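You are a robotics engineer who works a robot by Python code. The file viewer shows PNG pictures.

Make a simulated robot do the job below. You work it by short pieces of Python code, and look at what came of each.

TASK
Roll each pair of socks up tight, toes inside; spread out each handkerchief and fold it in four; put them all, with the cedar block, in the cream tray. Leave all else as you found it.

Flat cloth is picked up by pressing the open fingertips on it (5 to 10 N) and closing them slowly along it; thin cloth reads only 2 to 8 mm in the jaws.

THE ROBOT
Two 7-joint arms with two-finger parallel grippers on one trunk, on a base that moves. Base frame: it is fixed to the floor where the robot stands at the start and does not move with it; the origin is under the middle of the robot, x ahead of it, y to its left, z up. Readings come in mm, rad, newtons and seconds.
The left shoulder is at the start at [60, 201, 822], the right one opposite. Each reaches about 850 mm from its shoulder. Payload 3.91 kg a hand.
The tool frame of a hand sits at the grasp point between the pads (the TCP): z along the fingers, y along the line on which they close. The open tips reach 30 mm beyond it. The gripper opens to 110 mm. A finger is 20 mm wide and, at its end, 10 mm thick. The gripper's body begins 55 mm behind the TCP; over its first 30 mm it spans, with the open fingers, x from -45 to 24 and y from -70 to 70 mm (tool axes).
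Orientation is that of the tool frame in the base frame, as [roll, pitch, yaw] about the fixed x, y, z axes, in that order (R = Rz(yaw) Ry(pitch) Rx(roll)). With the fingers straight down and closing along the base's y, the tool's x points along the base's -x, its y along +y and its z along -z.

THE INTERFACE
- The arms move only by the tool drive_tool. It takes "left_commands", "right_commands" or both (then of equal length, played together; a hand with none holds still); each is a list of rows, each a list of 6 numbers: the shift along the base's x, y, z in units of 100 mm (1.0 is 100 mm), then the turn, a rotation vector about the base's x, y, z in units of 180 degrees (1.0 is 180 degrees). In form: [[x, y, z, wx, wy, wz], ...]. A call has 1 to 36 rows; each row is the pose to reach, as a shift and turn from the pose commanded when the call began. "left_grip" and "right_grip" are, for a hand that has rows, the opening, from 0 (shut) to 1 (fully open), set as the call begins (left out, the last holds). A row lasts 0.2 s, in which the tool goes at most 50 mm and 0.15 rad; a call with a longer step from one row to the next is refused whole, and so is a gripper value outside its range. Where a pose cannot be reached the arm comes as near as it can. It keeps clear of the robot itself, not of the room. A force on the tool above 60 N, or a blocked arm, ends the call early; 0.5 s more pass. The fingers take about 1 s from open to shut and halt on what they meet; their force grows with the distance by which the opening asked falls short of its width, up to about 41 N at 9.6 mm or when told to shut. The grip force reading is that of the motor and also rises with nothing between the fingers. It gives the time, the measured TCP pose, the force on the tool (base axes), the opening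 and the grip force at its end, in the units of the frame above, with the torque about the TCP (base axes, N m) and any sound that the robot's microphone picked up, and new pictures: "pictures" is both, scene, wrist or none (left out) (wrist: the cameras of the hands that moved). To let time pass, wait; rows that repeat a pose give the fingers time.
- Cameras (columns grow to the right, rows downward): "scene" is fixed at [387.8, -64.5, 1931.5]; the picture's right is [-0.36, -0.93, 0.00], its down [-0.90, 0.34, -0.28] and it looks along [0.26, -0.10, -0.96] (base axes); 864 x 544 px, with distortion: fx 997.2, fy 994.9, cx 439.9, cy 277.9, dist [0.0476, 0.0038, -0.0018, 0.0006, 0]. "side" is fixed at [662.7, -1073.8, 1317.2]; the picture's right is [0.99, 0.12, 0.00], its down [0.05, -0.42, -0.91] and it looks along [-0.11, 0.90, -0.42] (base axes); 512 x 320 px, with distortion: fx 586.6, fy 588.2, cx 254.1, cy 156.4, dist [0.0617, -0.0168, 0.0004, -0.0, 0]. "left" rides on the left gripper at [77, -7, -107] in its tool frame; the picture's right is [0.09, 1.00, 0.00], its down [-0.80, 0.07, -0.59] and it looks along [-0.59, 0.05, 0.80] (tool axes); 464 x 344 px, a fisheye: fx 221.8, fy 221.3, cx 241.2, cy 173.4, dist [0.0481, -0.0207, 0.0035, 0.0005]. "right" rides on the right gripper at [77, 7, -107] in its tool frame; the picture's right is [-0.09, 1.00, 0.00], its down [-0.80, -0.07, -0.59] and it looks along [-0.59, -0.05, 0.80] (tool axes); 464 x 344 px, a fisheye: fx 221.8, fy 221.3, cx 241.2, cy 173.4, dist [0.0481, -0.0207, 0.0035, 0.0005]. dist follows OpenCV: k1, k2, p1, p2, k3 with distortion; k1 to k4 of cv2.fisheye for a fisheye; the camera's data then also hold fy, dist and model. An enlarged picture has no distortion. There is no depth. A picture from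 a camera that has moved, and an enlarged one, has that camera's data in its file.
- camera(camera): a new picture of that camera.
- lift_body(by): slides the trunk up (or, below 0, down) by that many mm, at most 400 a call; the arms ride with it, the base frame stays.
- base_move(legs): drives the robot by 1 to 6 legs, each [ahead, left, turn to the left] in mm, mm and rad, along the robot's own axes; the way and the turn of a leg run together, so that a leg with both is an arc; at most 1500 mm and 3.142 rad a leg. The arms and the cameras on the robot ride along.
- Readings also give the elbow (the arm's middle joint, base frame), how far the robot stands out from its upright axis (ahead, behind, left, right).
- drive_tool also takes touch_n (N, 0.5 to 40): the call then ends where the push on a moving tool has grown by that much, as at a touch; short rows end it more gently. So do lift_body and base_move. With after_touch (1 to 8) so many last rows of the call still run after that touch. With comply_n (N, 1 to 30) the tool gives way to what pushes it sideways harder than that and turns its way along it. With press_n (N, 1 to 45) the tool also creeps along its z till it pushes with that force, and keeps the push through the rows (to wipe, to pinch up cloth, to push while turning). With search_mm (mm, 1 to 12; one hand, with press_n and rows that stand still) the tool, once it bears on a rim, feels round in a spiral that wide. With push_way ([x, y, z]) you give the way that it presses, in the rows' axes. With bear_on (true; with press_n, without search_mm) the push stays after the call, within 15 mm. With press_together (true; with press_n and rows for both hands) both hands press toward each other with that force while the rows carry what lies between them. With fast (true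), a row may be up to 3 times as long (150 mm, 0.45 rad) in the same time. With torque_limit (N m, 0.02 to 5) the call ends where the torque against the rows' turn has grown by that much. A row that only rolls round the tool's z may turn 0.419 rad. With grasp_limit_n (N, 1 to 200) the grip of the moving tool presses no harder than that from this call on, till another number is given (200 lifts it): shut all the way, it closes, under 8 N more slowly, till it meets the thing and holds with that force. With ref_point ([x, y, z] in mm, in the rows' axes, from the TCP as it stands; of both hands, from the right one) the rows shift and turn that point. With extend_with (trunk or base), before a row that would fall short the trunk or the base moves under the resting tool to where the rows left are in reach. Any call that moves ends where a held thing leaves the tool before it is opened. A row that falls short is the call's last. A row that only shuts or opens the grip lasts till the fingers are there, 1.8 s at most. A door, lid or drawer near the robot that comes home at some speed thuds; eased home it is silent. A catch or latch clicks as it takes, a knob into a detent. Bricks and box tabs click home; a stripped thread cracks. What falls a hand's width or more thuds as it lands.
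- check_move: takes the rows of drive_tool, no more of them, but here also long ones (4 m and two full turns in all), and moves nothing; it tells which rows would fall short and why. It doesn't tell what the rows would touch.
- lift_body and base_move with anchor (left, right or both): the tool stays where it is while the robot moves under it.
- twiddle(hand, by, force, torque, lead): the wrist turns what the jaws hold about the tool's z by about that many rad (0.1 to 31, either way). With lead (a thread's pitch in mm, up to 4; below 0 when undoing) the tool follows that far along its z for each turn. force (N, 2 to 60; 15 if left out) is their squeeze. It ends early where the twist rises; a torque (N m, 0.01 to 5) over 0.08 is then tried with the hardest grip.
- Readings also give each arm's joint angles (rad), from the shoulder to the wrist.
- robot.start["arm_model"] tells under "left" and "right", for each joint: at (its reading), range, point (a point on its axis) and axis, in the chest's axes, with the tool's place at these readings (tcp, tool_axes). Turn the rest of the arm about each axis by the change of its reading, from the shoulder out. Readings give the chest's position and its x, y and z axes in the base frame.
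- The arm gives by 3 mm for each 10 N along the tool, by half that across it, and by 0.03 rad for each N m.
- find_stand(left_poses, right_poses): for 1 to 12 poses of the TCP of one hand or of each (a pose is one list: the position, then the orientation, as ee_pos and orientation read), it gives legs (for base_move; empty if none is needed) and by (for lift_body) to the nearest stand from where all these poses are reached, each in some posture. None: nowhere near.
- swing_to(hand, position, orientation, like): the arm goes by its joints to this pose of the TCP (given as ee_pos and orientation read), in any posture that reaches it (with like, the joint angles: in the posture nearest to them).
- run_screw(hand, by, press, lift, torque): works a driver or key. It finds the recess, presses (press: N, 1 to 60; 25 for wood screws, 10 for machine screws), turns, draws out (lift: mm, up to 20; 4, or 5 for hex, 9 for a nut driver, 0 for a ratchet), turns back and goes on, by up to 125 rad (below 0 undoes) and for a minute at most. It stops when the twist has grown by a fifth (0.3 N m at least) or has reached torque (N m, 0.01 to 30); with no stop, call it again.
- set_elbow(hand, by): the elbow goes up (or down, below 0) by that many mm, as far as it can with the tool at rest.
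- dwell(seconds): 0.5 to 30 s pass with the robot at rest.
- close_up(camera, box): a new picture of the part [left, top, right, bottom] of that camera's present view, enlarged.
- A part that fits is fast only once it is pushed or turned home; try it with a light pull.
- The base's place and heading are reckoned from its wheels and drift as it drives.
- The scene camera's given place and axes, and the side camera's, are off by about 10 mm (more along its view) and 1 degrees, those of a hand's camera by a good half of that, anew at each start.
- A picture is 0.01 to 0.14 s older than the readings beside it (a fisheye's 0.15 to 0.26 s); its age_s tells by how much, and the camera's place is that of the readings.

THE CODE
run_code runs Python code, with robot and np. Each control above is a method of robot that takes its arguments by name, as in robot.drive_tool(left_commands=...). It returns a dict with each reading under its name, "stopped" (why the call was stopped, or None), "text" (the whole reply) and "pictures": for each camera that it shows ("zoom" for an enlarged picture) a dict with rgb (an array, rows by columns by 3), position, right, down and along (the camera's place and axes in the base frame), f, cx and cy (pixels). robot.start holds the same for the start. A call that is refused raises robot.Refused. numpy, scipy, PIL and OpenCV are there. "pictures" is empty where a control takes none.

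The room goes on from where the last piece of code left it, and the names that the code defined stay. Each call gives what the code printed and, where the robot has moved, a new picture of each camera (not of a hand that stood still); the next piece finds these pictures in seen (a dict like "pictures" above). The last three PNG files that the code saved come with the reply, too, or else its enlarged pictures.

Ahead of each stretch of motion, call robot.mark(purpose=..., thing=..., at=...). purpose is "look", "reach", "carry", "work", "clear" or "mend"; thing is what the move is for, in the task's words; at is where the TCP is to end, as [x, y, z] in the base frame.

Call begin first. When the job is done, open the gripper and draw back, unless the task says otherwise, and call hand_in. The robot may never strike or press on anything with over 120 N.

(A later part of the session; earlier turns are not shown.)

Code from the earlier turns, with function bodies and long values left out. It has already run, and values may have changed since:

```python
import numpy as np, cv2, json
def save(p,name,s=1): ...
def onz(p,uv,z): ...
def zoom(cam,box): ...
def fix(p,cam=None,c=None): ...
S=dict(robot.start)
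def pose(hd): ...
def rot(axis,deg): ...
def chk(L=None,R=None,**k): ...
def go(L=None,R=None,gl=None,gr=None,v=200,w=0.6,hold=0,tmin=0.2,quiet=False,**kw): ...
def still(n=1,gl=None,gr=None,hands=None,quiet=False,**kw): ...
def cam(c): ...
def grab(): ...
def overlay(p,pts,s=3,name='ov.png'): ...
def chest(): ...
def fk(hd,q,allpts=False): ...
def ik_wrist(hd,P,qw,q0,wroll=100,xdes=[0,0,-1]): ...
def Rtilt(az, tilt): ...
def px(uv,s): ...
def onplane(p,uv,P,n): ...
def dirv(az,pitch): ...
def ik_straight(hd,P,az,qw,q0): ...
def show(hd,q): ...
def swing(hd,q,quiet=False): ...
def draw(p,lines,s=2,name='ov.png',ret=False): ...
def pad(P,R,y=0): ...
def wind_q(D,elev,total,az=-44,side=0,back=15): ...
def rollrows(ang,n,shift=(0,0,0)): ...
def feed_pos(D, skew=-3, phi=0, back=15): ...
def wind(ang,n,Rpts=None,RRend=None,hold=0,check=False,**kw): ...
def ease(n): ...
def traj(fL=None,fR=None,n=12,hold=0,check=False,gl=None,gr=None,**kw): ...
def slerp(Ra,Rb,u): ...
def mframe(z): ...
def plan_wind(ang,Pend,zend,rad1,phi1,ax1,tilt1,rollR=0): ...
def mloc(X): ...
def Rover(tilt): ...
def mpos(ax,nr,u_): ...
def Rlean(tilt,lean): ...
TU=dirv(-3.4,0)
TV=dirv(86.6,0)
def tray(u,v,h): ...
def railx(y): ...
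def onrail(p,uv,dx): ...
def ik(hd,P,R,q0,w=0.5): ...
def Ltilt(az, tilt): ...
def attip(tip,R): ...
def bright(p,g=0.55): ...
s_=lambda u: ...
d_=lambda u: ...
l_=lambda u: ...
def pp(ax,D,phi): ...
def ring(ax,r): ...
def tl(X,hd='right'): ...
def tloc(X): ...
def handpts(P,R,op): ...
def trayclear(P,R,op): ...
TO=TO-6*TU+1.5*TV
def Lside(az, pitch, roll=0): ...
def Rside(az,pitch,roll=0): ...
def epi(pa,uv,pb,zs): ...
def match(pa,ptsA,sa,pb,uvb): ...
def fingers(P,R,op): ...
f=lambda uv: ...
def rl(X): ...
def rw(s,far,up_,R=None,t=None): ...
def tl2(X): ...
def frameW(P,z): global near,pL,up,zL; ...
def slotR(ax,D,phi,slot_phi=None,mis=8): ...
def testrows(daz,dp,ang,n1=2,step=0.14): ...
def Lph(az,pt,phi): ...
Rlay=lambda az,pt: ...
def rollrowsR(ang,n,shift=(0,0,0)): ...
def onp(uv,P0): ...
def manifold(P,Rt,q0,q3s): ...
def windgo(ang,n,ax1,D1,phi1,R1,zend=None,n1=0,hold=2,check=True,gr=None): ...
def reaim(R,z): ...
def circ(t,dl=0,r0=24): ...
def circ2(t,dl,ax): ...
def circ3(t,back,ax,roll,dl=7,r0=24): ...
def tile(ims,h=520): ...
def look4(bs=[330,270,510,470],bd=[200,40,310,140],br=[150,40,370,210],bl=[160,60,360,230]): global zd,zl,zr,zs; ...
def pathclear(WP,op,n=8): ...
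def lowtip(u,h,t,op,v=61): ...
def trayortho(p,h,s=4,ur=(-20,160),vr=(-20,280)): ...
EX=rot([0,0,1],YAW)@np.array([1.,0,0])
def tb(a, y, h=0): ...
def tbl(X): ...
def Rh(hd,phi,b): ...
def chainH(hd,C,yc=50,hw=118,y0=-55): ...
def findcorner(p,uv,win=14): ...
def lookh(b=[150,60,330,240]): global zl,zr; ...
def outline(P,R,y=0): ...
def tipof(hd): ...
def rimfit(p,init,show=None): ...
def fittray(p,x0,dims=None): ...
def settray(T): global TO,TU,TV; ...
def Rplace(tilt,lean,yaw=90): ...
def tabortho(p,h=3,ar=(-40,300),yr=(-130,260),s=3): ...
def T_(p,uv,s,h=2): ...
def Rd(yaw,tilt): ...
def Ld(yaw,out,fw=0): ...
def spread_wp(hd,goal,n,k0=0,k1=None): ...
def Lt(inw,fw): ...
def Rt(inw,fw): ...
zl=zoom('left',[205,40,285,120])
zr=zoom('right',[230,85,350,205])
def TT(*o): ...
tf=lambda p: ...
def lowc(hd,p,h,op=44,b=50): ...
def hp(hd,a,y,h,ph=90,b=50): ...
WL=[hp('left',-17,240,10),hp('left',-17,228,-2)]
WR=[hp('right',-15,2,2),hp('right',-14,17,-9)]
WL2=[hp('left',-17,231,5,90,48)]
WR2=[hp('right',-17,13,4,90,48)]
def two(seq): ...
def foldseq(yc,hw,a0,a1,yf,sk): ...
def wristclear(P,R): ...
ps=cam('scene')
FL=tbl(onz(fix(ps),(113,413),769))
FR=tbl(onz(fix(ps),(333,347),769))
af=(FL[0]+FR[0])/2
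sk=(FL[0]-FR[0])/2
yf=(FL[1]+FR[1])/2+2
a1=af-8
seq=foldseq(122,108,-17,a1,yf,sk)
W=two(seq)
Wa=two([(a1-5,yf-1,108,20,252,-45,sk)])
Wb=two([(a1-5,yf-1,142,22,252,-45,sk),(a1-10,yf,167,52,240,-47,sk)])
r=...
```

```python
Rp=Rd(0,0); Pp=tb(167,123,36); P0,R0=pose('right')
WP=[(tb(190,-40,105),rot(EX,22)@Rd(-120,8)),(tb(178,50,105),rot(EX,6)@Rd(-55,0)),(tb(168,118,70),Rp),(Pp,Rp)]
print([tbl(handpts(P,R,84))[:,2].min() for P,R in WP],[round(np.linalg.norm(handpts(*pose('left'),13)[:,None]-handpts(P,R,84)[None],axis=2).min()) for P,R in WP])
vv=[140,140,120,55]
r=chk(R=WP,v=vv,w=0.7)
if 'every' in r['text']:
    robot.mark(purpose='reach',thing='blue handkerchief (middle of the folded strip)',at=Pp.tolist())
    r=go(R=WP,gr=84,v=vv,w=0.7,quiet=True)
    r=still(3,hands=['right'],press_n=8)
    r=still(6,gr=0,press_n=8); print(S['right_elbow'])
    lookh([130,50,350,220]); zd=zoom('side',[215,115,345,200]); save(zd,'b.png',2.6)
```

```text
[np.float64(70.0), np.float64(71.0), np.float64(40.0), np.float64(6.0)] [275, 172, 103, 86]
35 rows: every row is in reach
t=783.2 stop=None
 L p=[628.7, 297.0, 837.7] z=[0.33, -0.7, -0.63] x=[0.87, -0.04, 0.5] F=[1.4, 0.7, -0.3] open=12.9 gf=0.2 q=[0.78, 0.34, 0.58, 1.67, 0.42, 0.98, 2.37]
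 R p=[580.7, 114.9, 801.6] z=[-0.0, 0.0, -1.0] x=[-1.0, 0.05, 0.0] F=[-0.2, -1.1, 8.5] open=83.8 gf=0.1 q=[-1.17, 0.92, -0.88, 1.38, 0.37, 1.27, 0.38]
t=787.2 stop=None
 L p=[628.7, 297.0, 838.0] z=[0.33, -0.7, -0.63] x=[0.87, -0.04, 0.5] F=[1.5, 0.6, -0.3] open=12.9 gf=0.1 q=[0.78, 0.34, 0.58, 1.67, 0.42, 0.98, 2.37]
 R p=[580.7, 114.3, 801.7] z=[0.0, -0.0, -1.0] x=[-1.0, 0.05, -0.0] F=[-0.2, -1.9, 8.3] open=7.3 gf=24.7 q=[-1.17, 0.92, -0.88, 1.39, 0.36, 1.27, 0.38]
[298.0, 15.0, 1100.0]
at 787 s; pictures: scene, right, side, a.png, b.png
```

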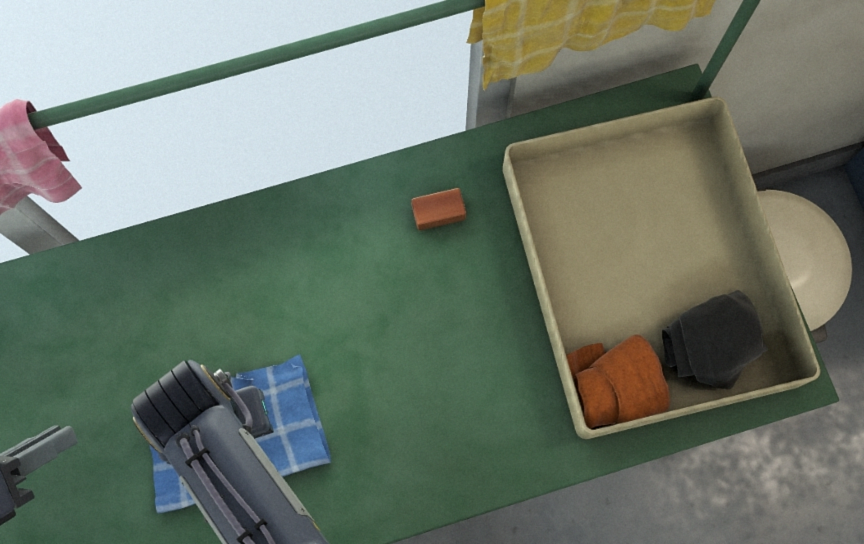

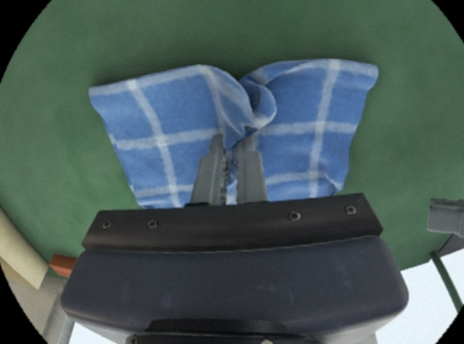

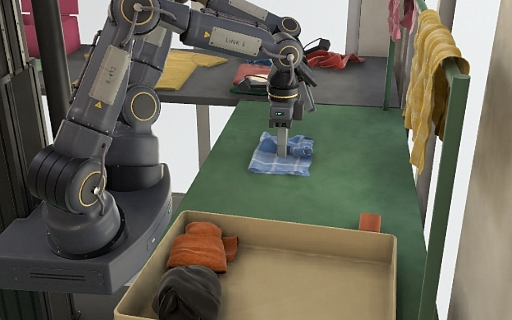

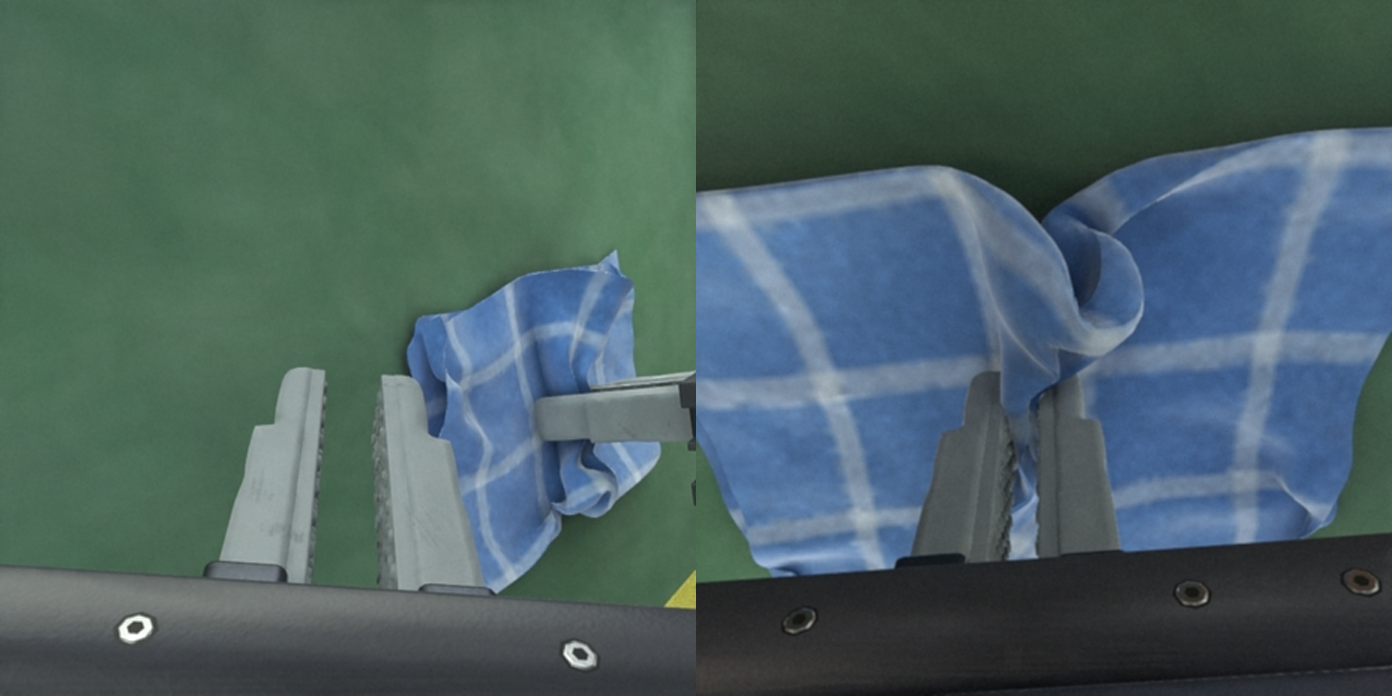

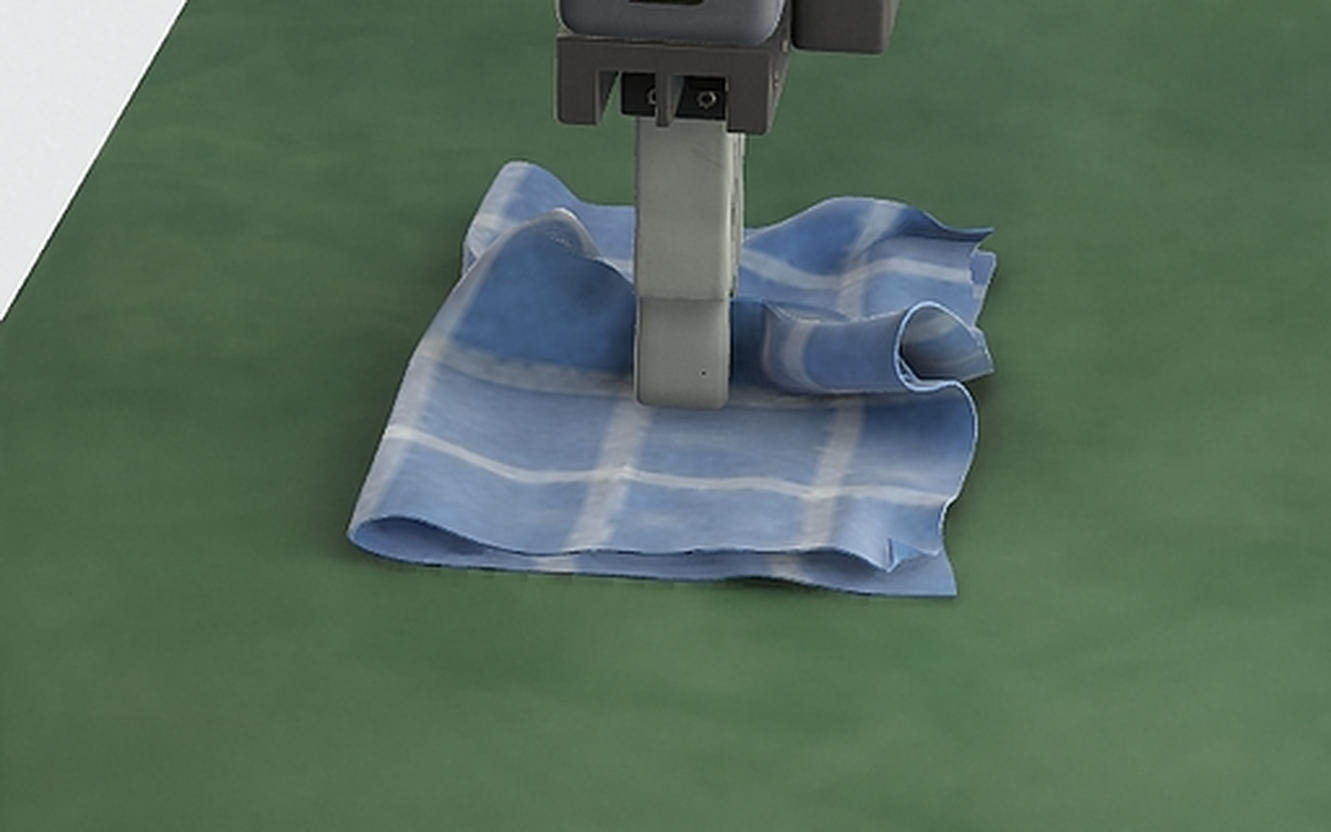

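```python
P,R=pose('right')
robot.mark(purpose='work',thing='blue handkerchief (second fold, lifted by its middle)',at=(P+[0,0,140]).tolist())
r=still(2,gr=0)
r=go(R=[(P+[0,0,45],R)],v=50)
lookh([130,50,350,220]); zd=zoom('side',[215,100,345,195]); save(zd,'b.png',2.6)
```

```text
t=787.7 stop=None
 L p=[628.7, 297.0, 838.0] z=[0.33, -0.7, -0.63] x=[0.87, -0.04, 0.5] F=[1.5, 0.7, -0.4] open=12.9 gf=0.1 q=[0.78, 0.34, 0.58, 1.67, 0.42, 0.98, 2.37]
 R p=[580.7, 114.3, 801.7] z=[0.0, -0.0, -1.0] x=[-1.0, 0.05, -0.0] F=[-0.2, -1.9, 8.0] open=7.3 gf=24.4 q=[-1.17, 0.92, -0.88, 1.39, 0.36, 1.27, 0.38]
t=789.2 stop=None
 L p=[628.9, 297.0, 838.0] z=[0.33, -0.7, -0.63] x=[0.87, -0.04, 0.5] F=[1.3, 0.6, -0.1] open=12.9 gf=0.0 q=[0.78, 0.34, 0.58, 1.67, 0.42, 0.98, 2.37]
 R p=[580.4, 114.4, 843.8] z=[-0.0, 0.0, -1.0] x=[-1.0, 0.05, 0.0] F=[-0.4, 0.5, -0.8] open=6.9 gf=23.4 q=[-1.18, 0.87, -0.89, 1.3, 0.33, 1.38, 0.41]
at 789 s; pictures: scene, right, side, a.png, b.png
```

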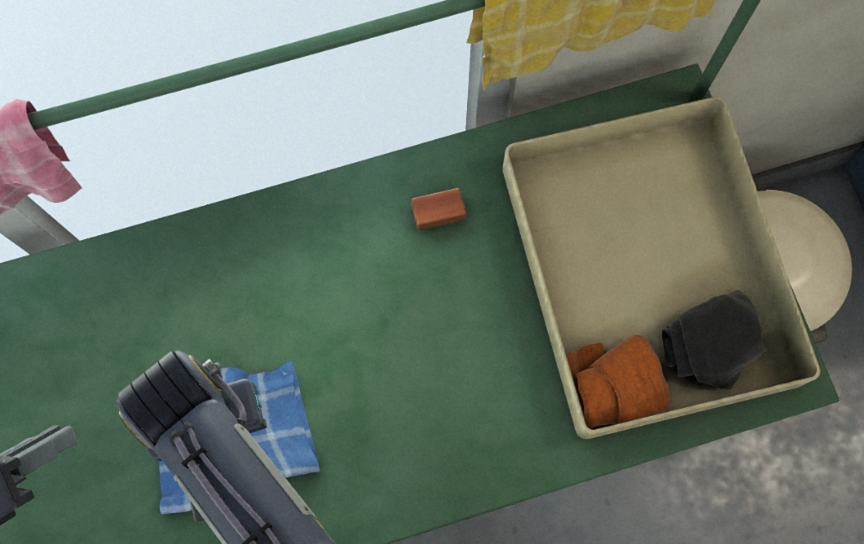

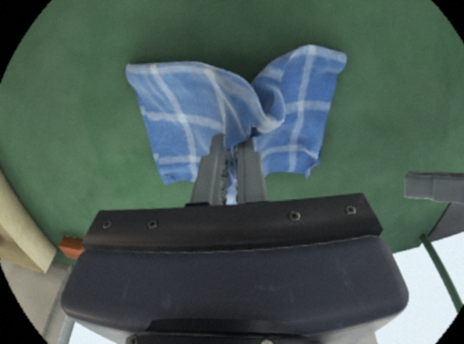

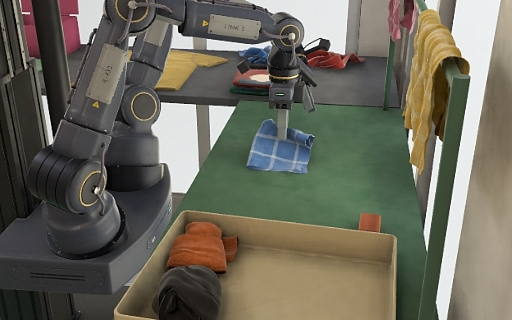

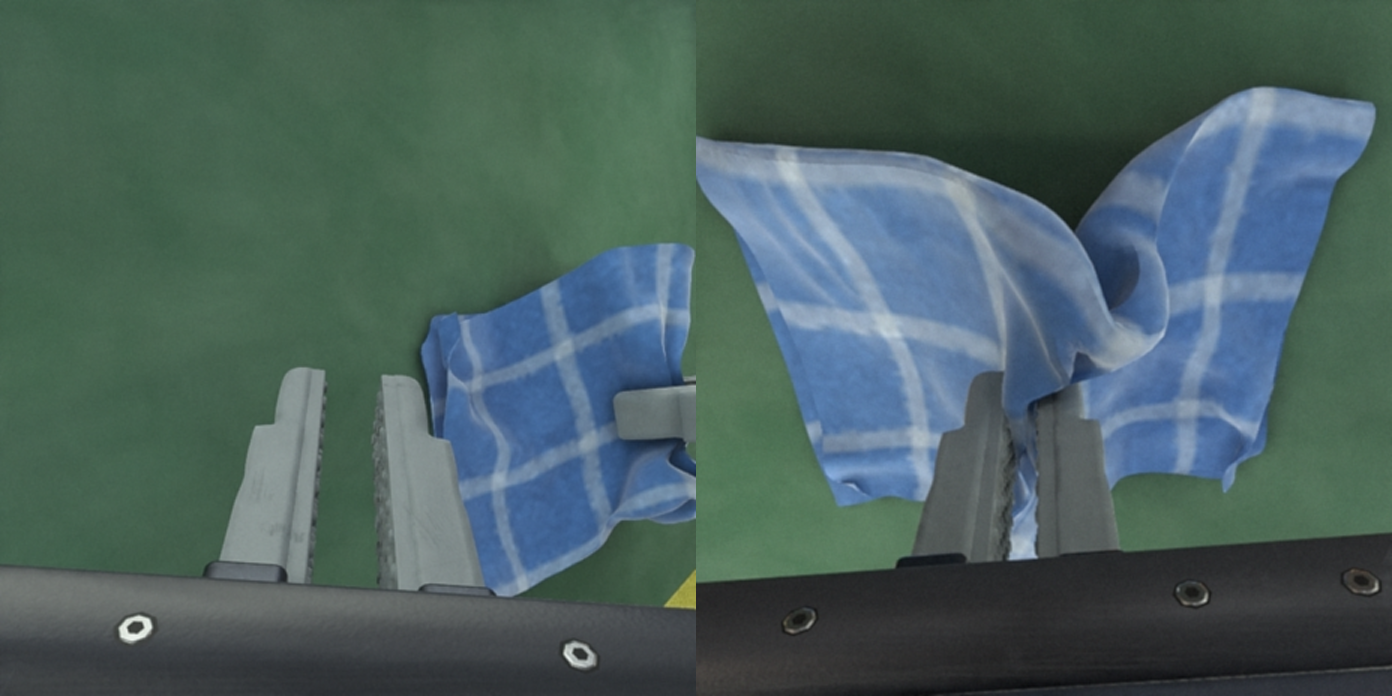

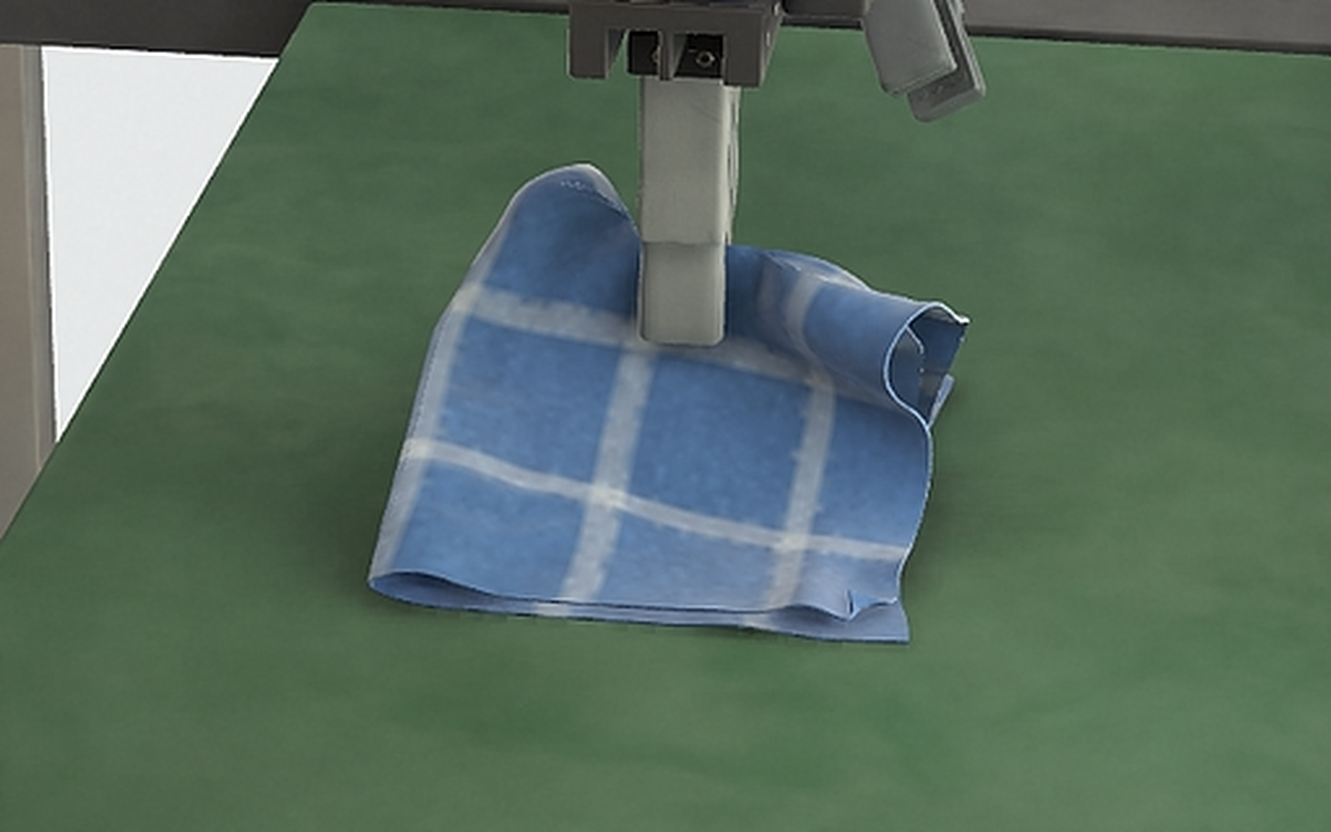

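```python
P,R=pose('right')
WP=[(P+[0,0,55],R),(P+[3,-15,100],Rd(12,4)),(np.array([600,-20,965]),Rd(65,14))]
r=chk(R=WP+[(tray(290,160,215),Rplace(25,0)),(tray(315,180,170),Rplace(25,0)),(tray(215,180,40),Rplace(30,0))],v=120)
if 'every' in r['text']:
    r=go(R=WP,v=[70,100,140],w=0.7,hold=3); print(S['right_elbow'])
    zl=zoom('left',[280,60,464,244]); zr=zoom('right',[120,30,340,220]); save(tile([zl['rgb'],zr['rgb']],696),'a.png'); zd=zoom('side',[225,80,365,210]); save(zd,'b.png',2.6)
```

```text
43 rows: every row is in reach
t=793.3 stop=None
 L p=[628.9, 296.9, 838.0] z=[0.33, -0.7, -0.63] x=[0.87, -0.04, 0.5] F=[1.3, 0.7, -0.2] open=12.9 gf=0.2 q=[0.78, 0.34, 0.58, 1.67, 0.42, 0.98, 2.37]
 R p=[600.3, -19.9, 965.3] z=[0.24, -0.02, -0.97] x=[-0.46, -0.88, -0.1] F=[0.0, -0.1, -1.3] open=3.3 gf=8.4 q=[-1.13, 0.45, -0.82, 1.33, -0.1, 1.39, -0.72]
[257.0, -124.0, 1153.0]
at 794 s; pictures: scene, right, side, a.png, b.png
```

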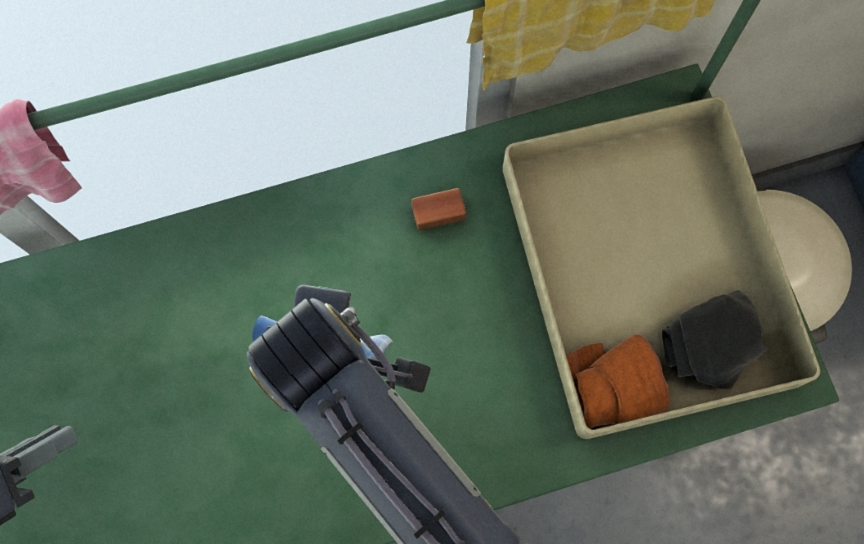

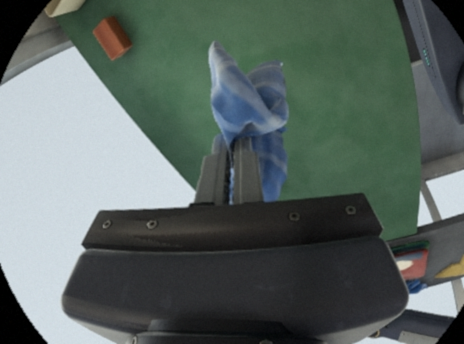

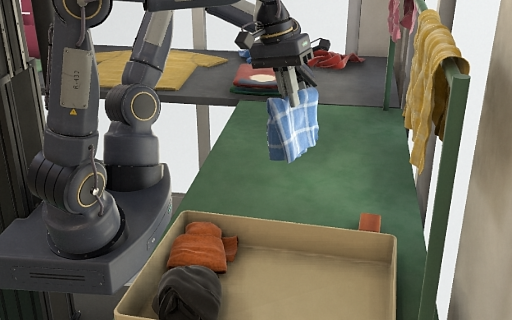

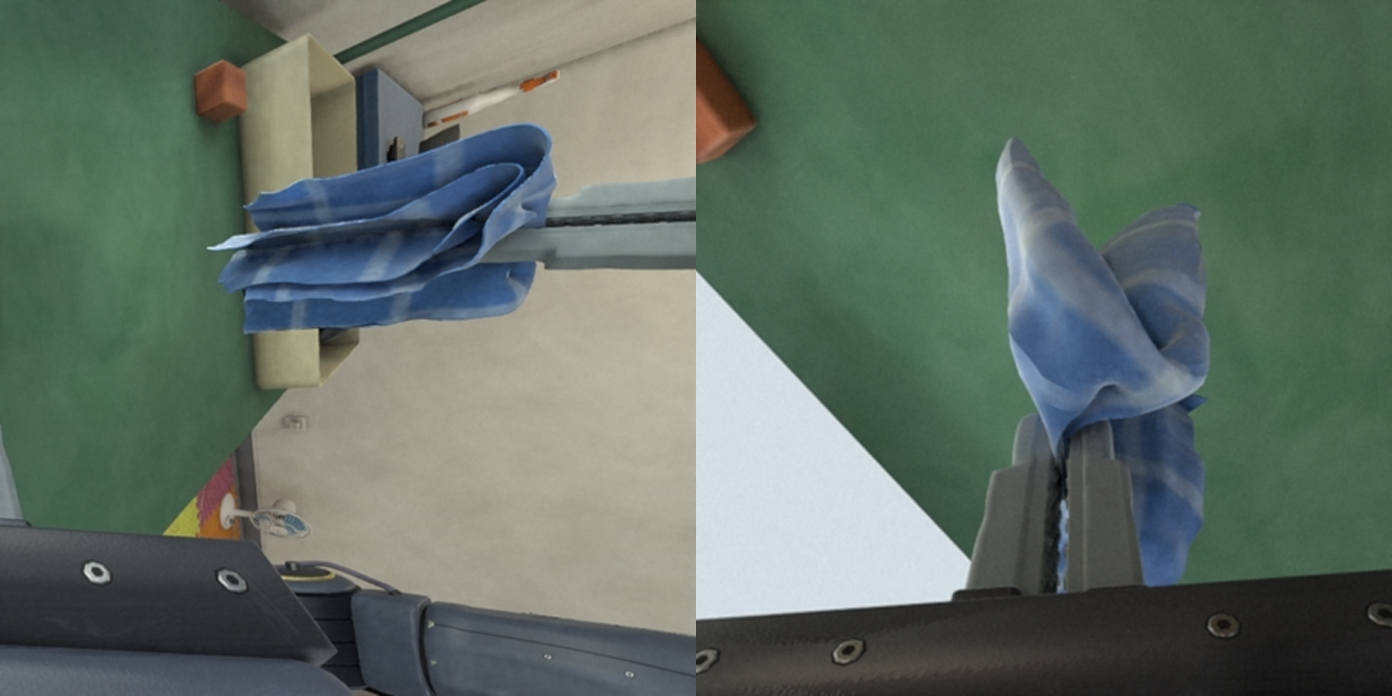

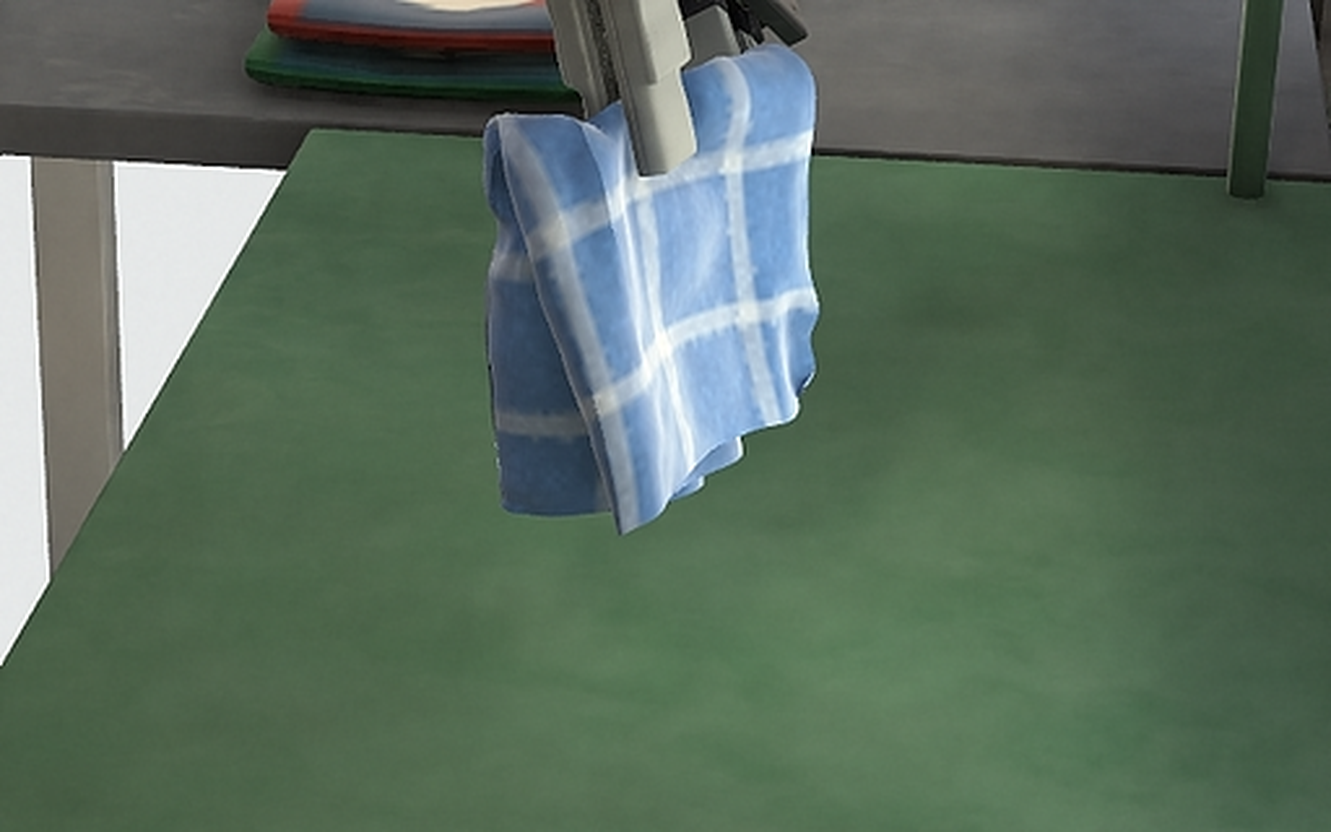

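```python
def laypath(v,h0=0,u0=0,yaw=90):
    pts=[(265,v-35,178,24),(305,v,150,26),(310,v,112+h0,25),(302,v,94+h0,24),(270,v,80+h0,22),(240,v,50+h0,22),(216,v,24+h0,24),(205,v,13+h0,25)]
    return [attip(tray(u+u0,v_,h),Rplace(t,0,yaw)) for u,v_,h,t in pts]
WP=[attip(np.array([640,-220,950]),Rd(84,20))]+laypath(186); vv=[170,170,120,80,60,70,80,70,45]
print([{k:float(v) for k,v in trayclear(P,R,4).items()} for P,R in WP[-3:]])
X=handpts(*WP[-1],4); T=np.array([tloc(x) for x in X]); print('over black',T[(T[:,0]<125)&(T[:,1]>120)][:,2].min())
print('max x near yellow',max((handpts(P,R,4)[handpts(P,R,4)[:,2]>1000][:,0].max() if (handpts(P,R,4)[:,2]>1000).any() else 0) for P,R in WP))
r=chk(R=WP,v=vv)
if 'every' in r['text']:
    robot.mark(purpose='carry',thing='blue handkerchief (folded in four) to the cream tray',at=WP[-1][0].tolist())
    r=go(R=WP,v=vv,hold=1); print(S['right_elbow'])
    zr=zoom('right',[90,20,350,240]); save(zr,'a.png',2); zd=zoom('side',[210,200,400,320]); save(zd,'b.png',2.6); zs=zoom('scene',[520,100,800,330]); save(zs,'c.png',1.4)
```

```text
[{'near': 150.0, 'far': 88.0, 'left': 142.0, 'right': 68.0, 'floor': 46.0}, {'near': 114.0, 'far': 112.0, 'left': 130.0, 'right': 57.0, 'floor': 19.0}, {'near': 98.0, 'far': 123.0, 'left': 127.0, 'right': 54.0, 'floor': 8.0}]
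over black 60.0
max x near yellow 755.8517194621681
30 rows: every row is in reach
t=800.0 stop=None
 L p=[628.8, 296.2, 838.1] z=[0.33, -0.7, -0.63] x=[0.87, -0.04, 0.5] F=[1.5, 0.6, -0.3] open=12.9 gf=0.1 q=[0.78, 0.34, 0.58, 1.67, 0.42, 0.98, 2.37]
 R p=[612.4, -463.4, 811.3] z=[0.42, -0.05, -0.91] x=[-0.11, -0.99, -0.0] F=[-0.3, -0.7, 1.2] open=3.3 gf=8.7 q=[0.04, 0.36, -0.78, 1.46, 0.34, 0.85, -2.39]
[313.0, -259.0, 1118.0]
at 800 s; pictures: scene, right, side, a.png, b.png, c.png
```

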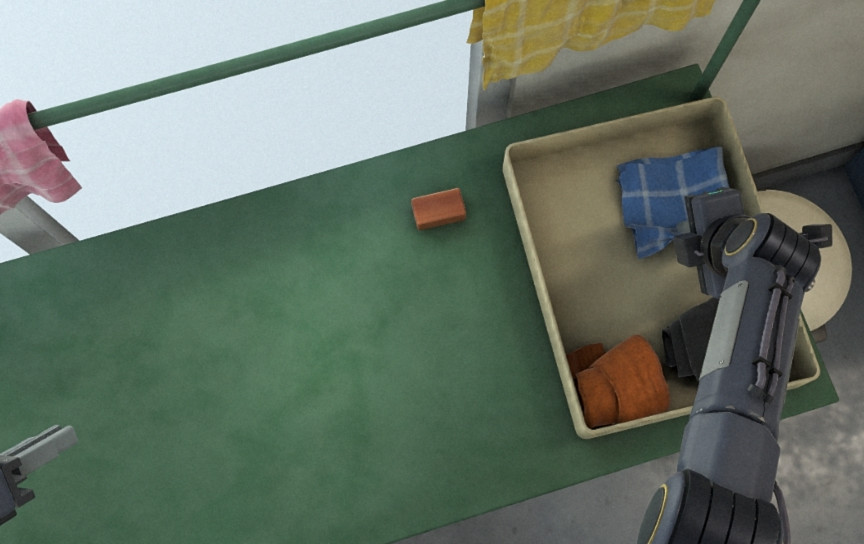

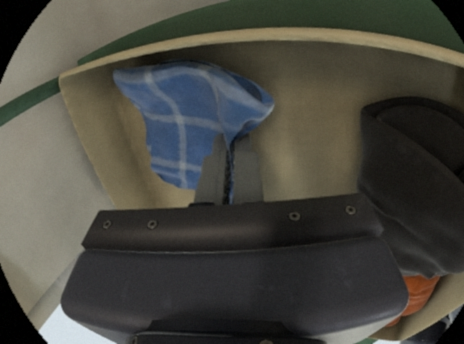

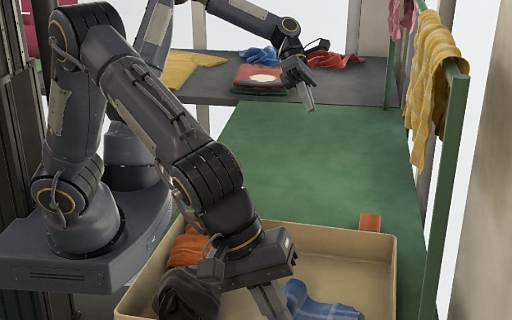

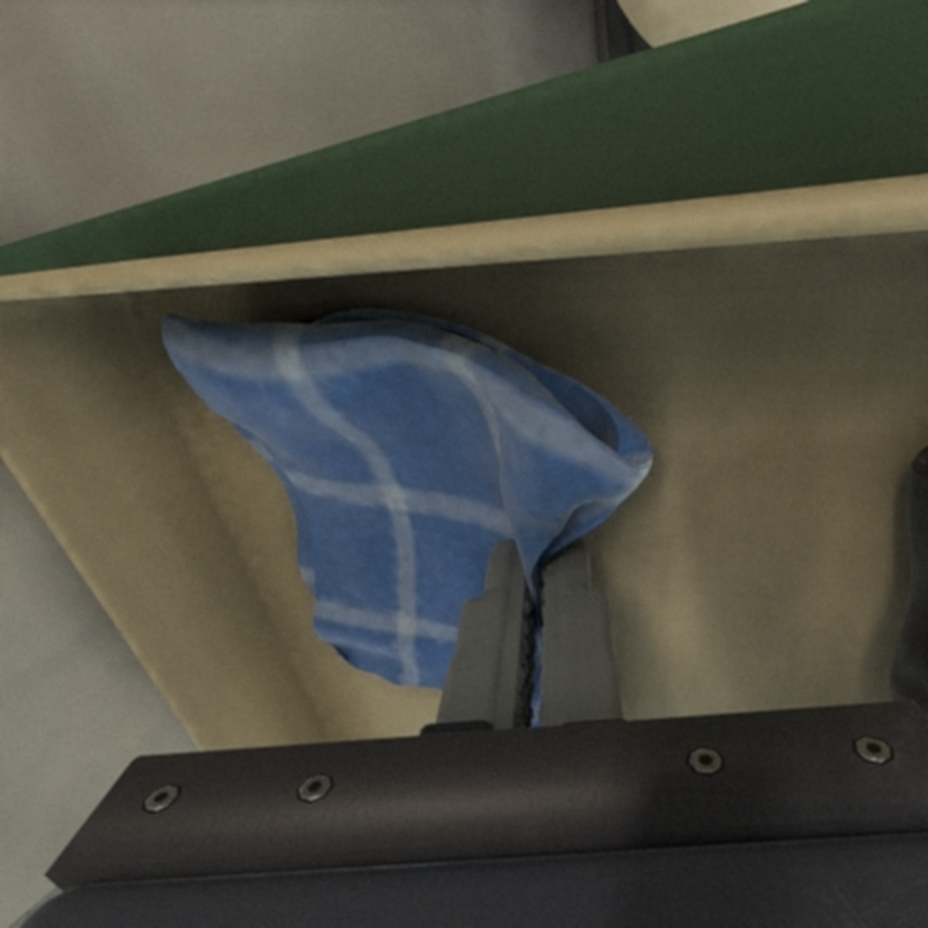

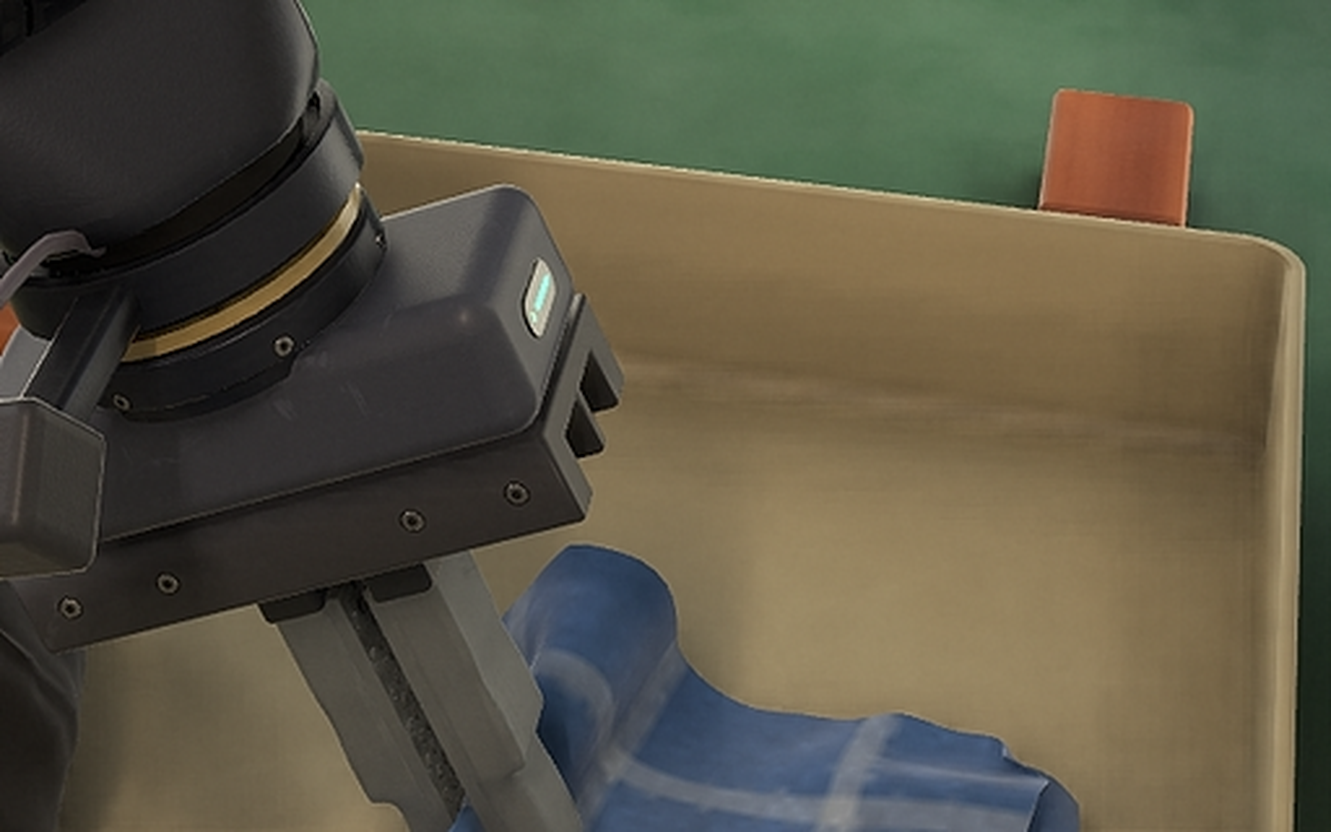

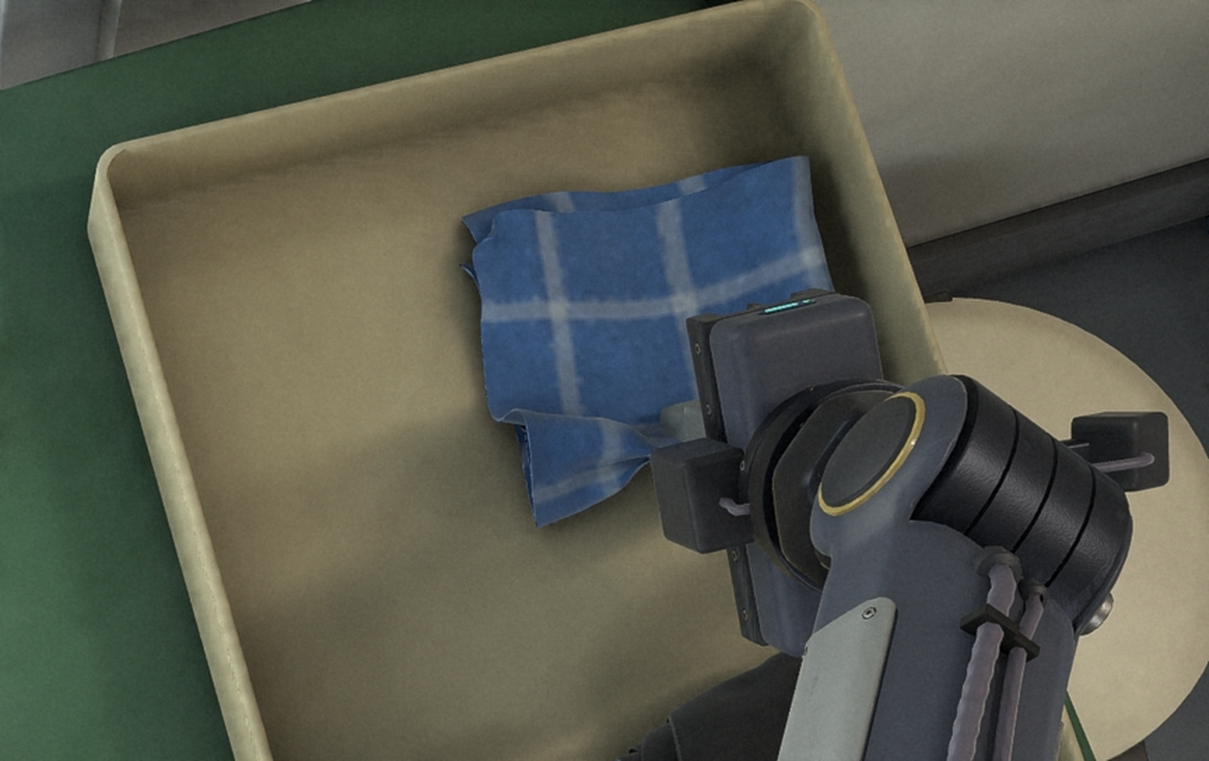

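```python
def relpath(v,h0=0,u0=0,yaw=90):
    return [attip(tray(u+u0,v,h+h0),Rplace(t,0,yaw)) for u,h,t in [(203,19,24),(185,23,18),(166,30,12),(160,70,12),(165,135,15)]]
WP=relpath(186)
for P,R in WP[:3]:
    T=np.array([tloc(x) for x in handpts(P,R,34)]); print('over black',T[(T[:,0]<125)&(T[:,1]>120)][:,2].min(),'floor',T[:,2].min())
vv=[12,35,40,90,140]
r=chk(R=WP,v=vv)
if 'every' in r['text']:
    robot.mark(purpose='clear',thing='blue handkerchief (let go in the tray)',at=WP[-1][0].tolist())
    r=go(R=WP,gr=34,v=vv)
    zr=zoom('right',[90,20,330,220]); save(zr,'a.png',2); zd=zoom('side',[240,240,400,320]); save(zd,'b.png',2.6); zs=zoom('scene',[560,110,780,290]); save(zs,'c.png',1.4)
```

```text
over black 68.0 floor 8.0
over black 82.0 floor 15.0
over black 62.0 floor 24.0
13 rows: every row is in reach
t=803.8 stop=None
 L p=[628.8, 296.1, 838.2] z=[0.33, -0.7, -0.63] x=[0.87, -0.04, 0.5] F=[1.6, 0.8, -0.2] open=12.9 gf=0.0 q=[0.78, 0.35, 0.58, 1.67, 0.42, 0.98, 2.37]
 R p=[577.8, -459.1, 934.9] z=[0.26, -0.03, -0.96] x=[-0.12, -0.99, -0.0] F=[-0.5, 0.3, -0.7] open=34.3 gf=0.1 q=[-0.12, 0.28, -0.88, 1.14, 0.11, 1.36, -2.19]
at 804 s; pictures: scene, right, side, a.png, b.png, c.png
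```

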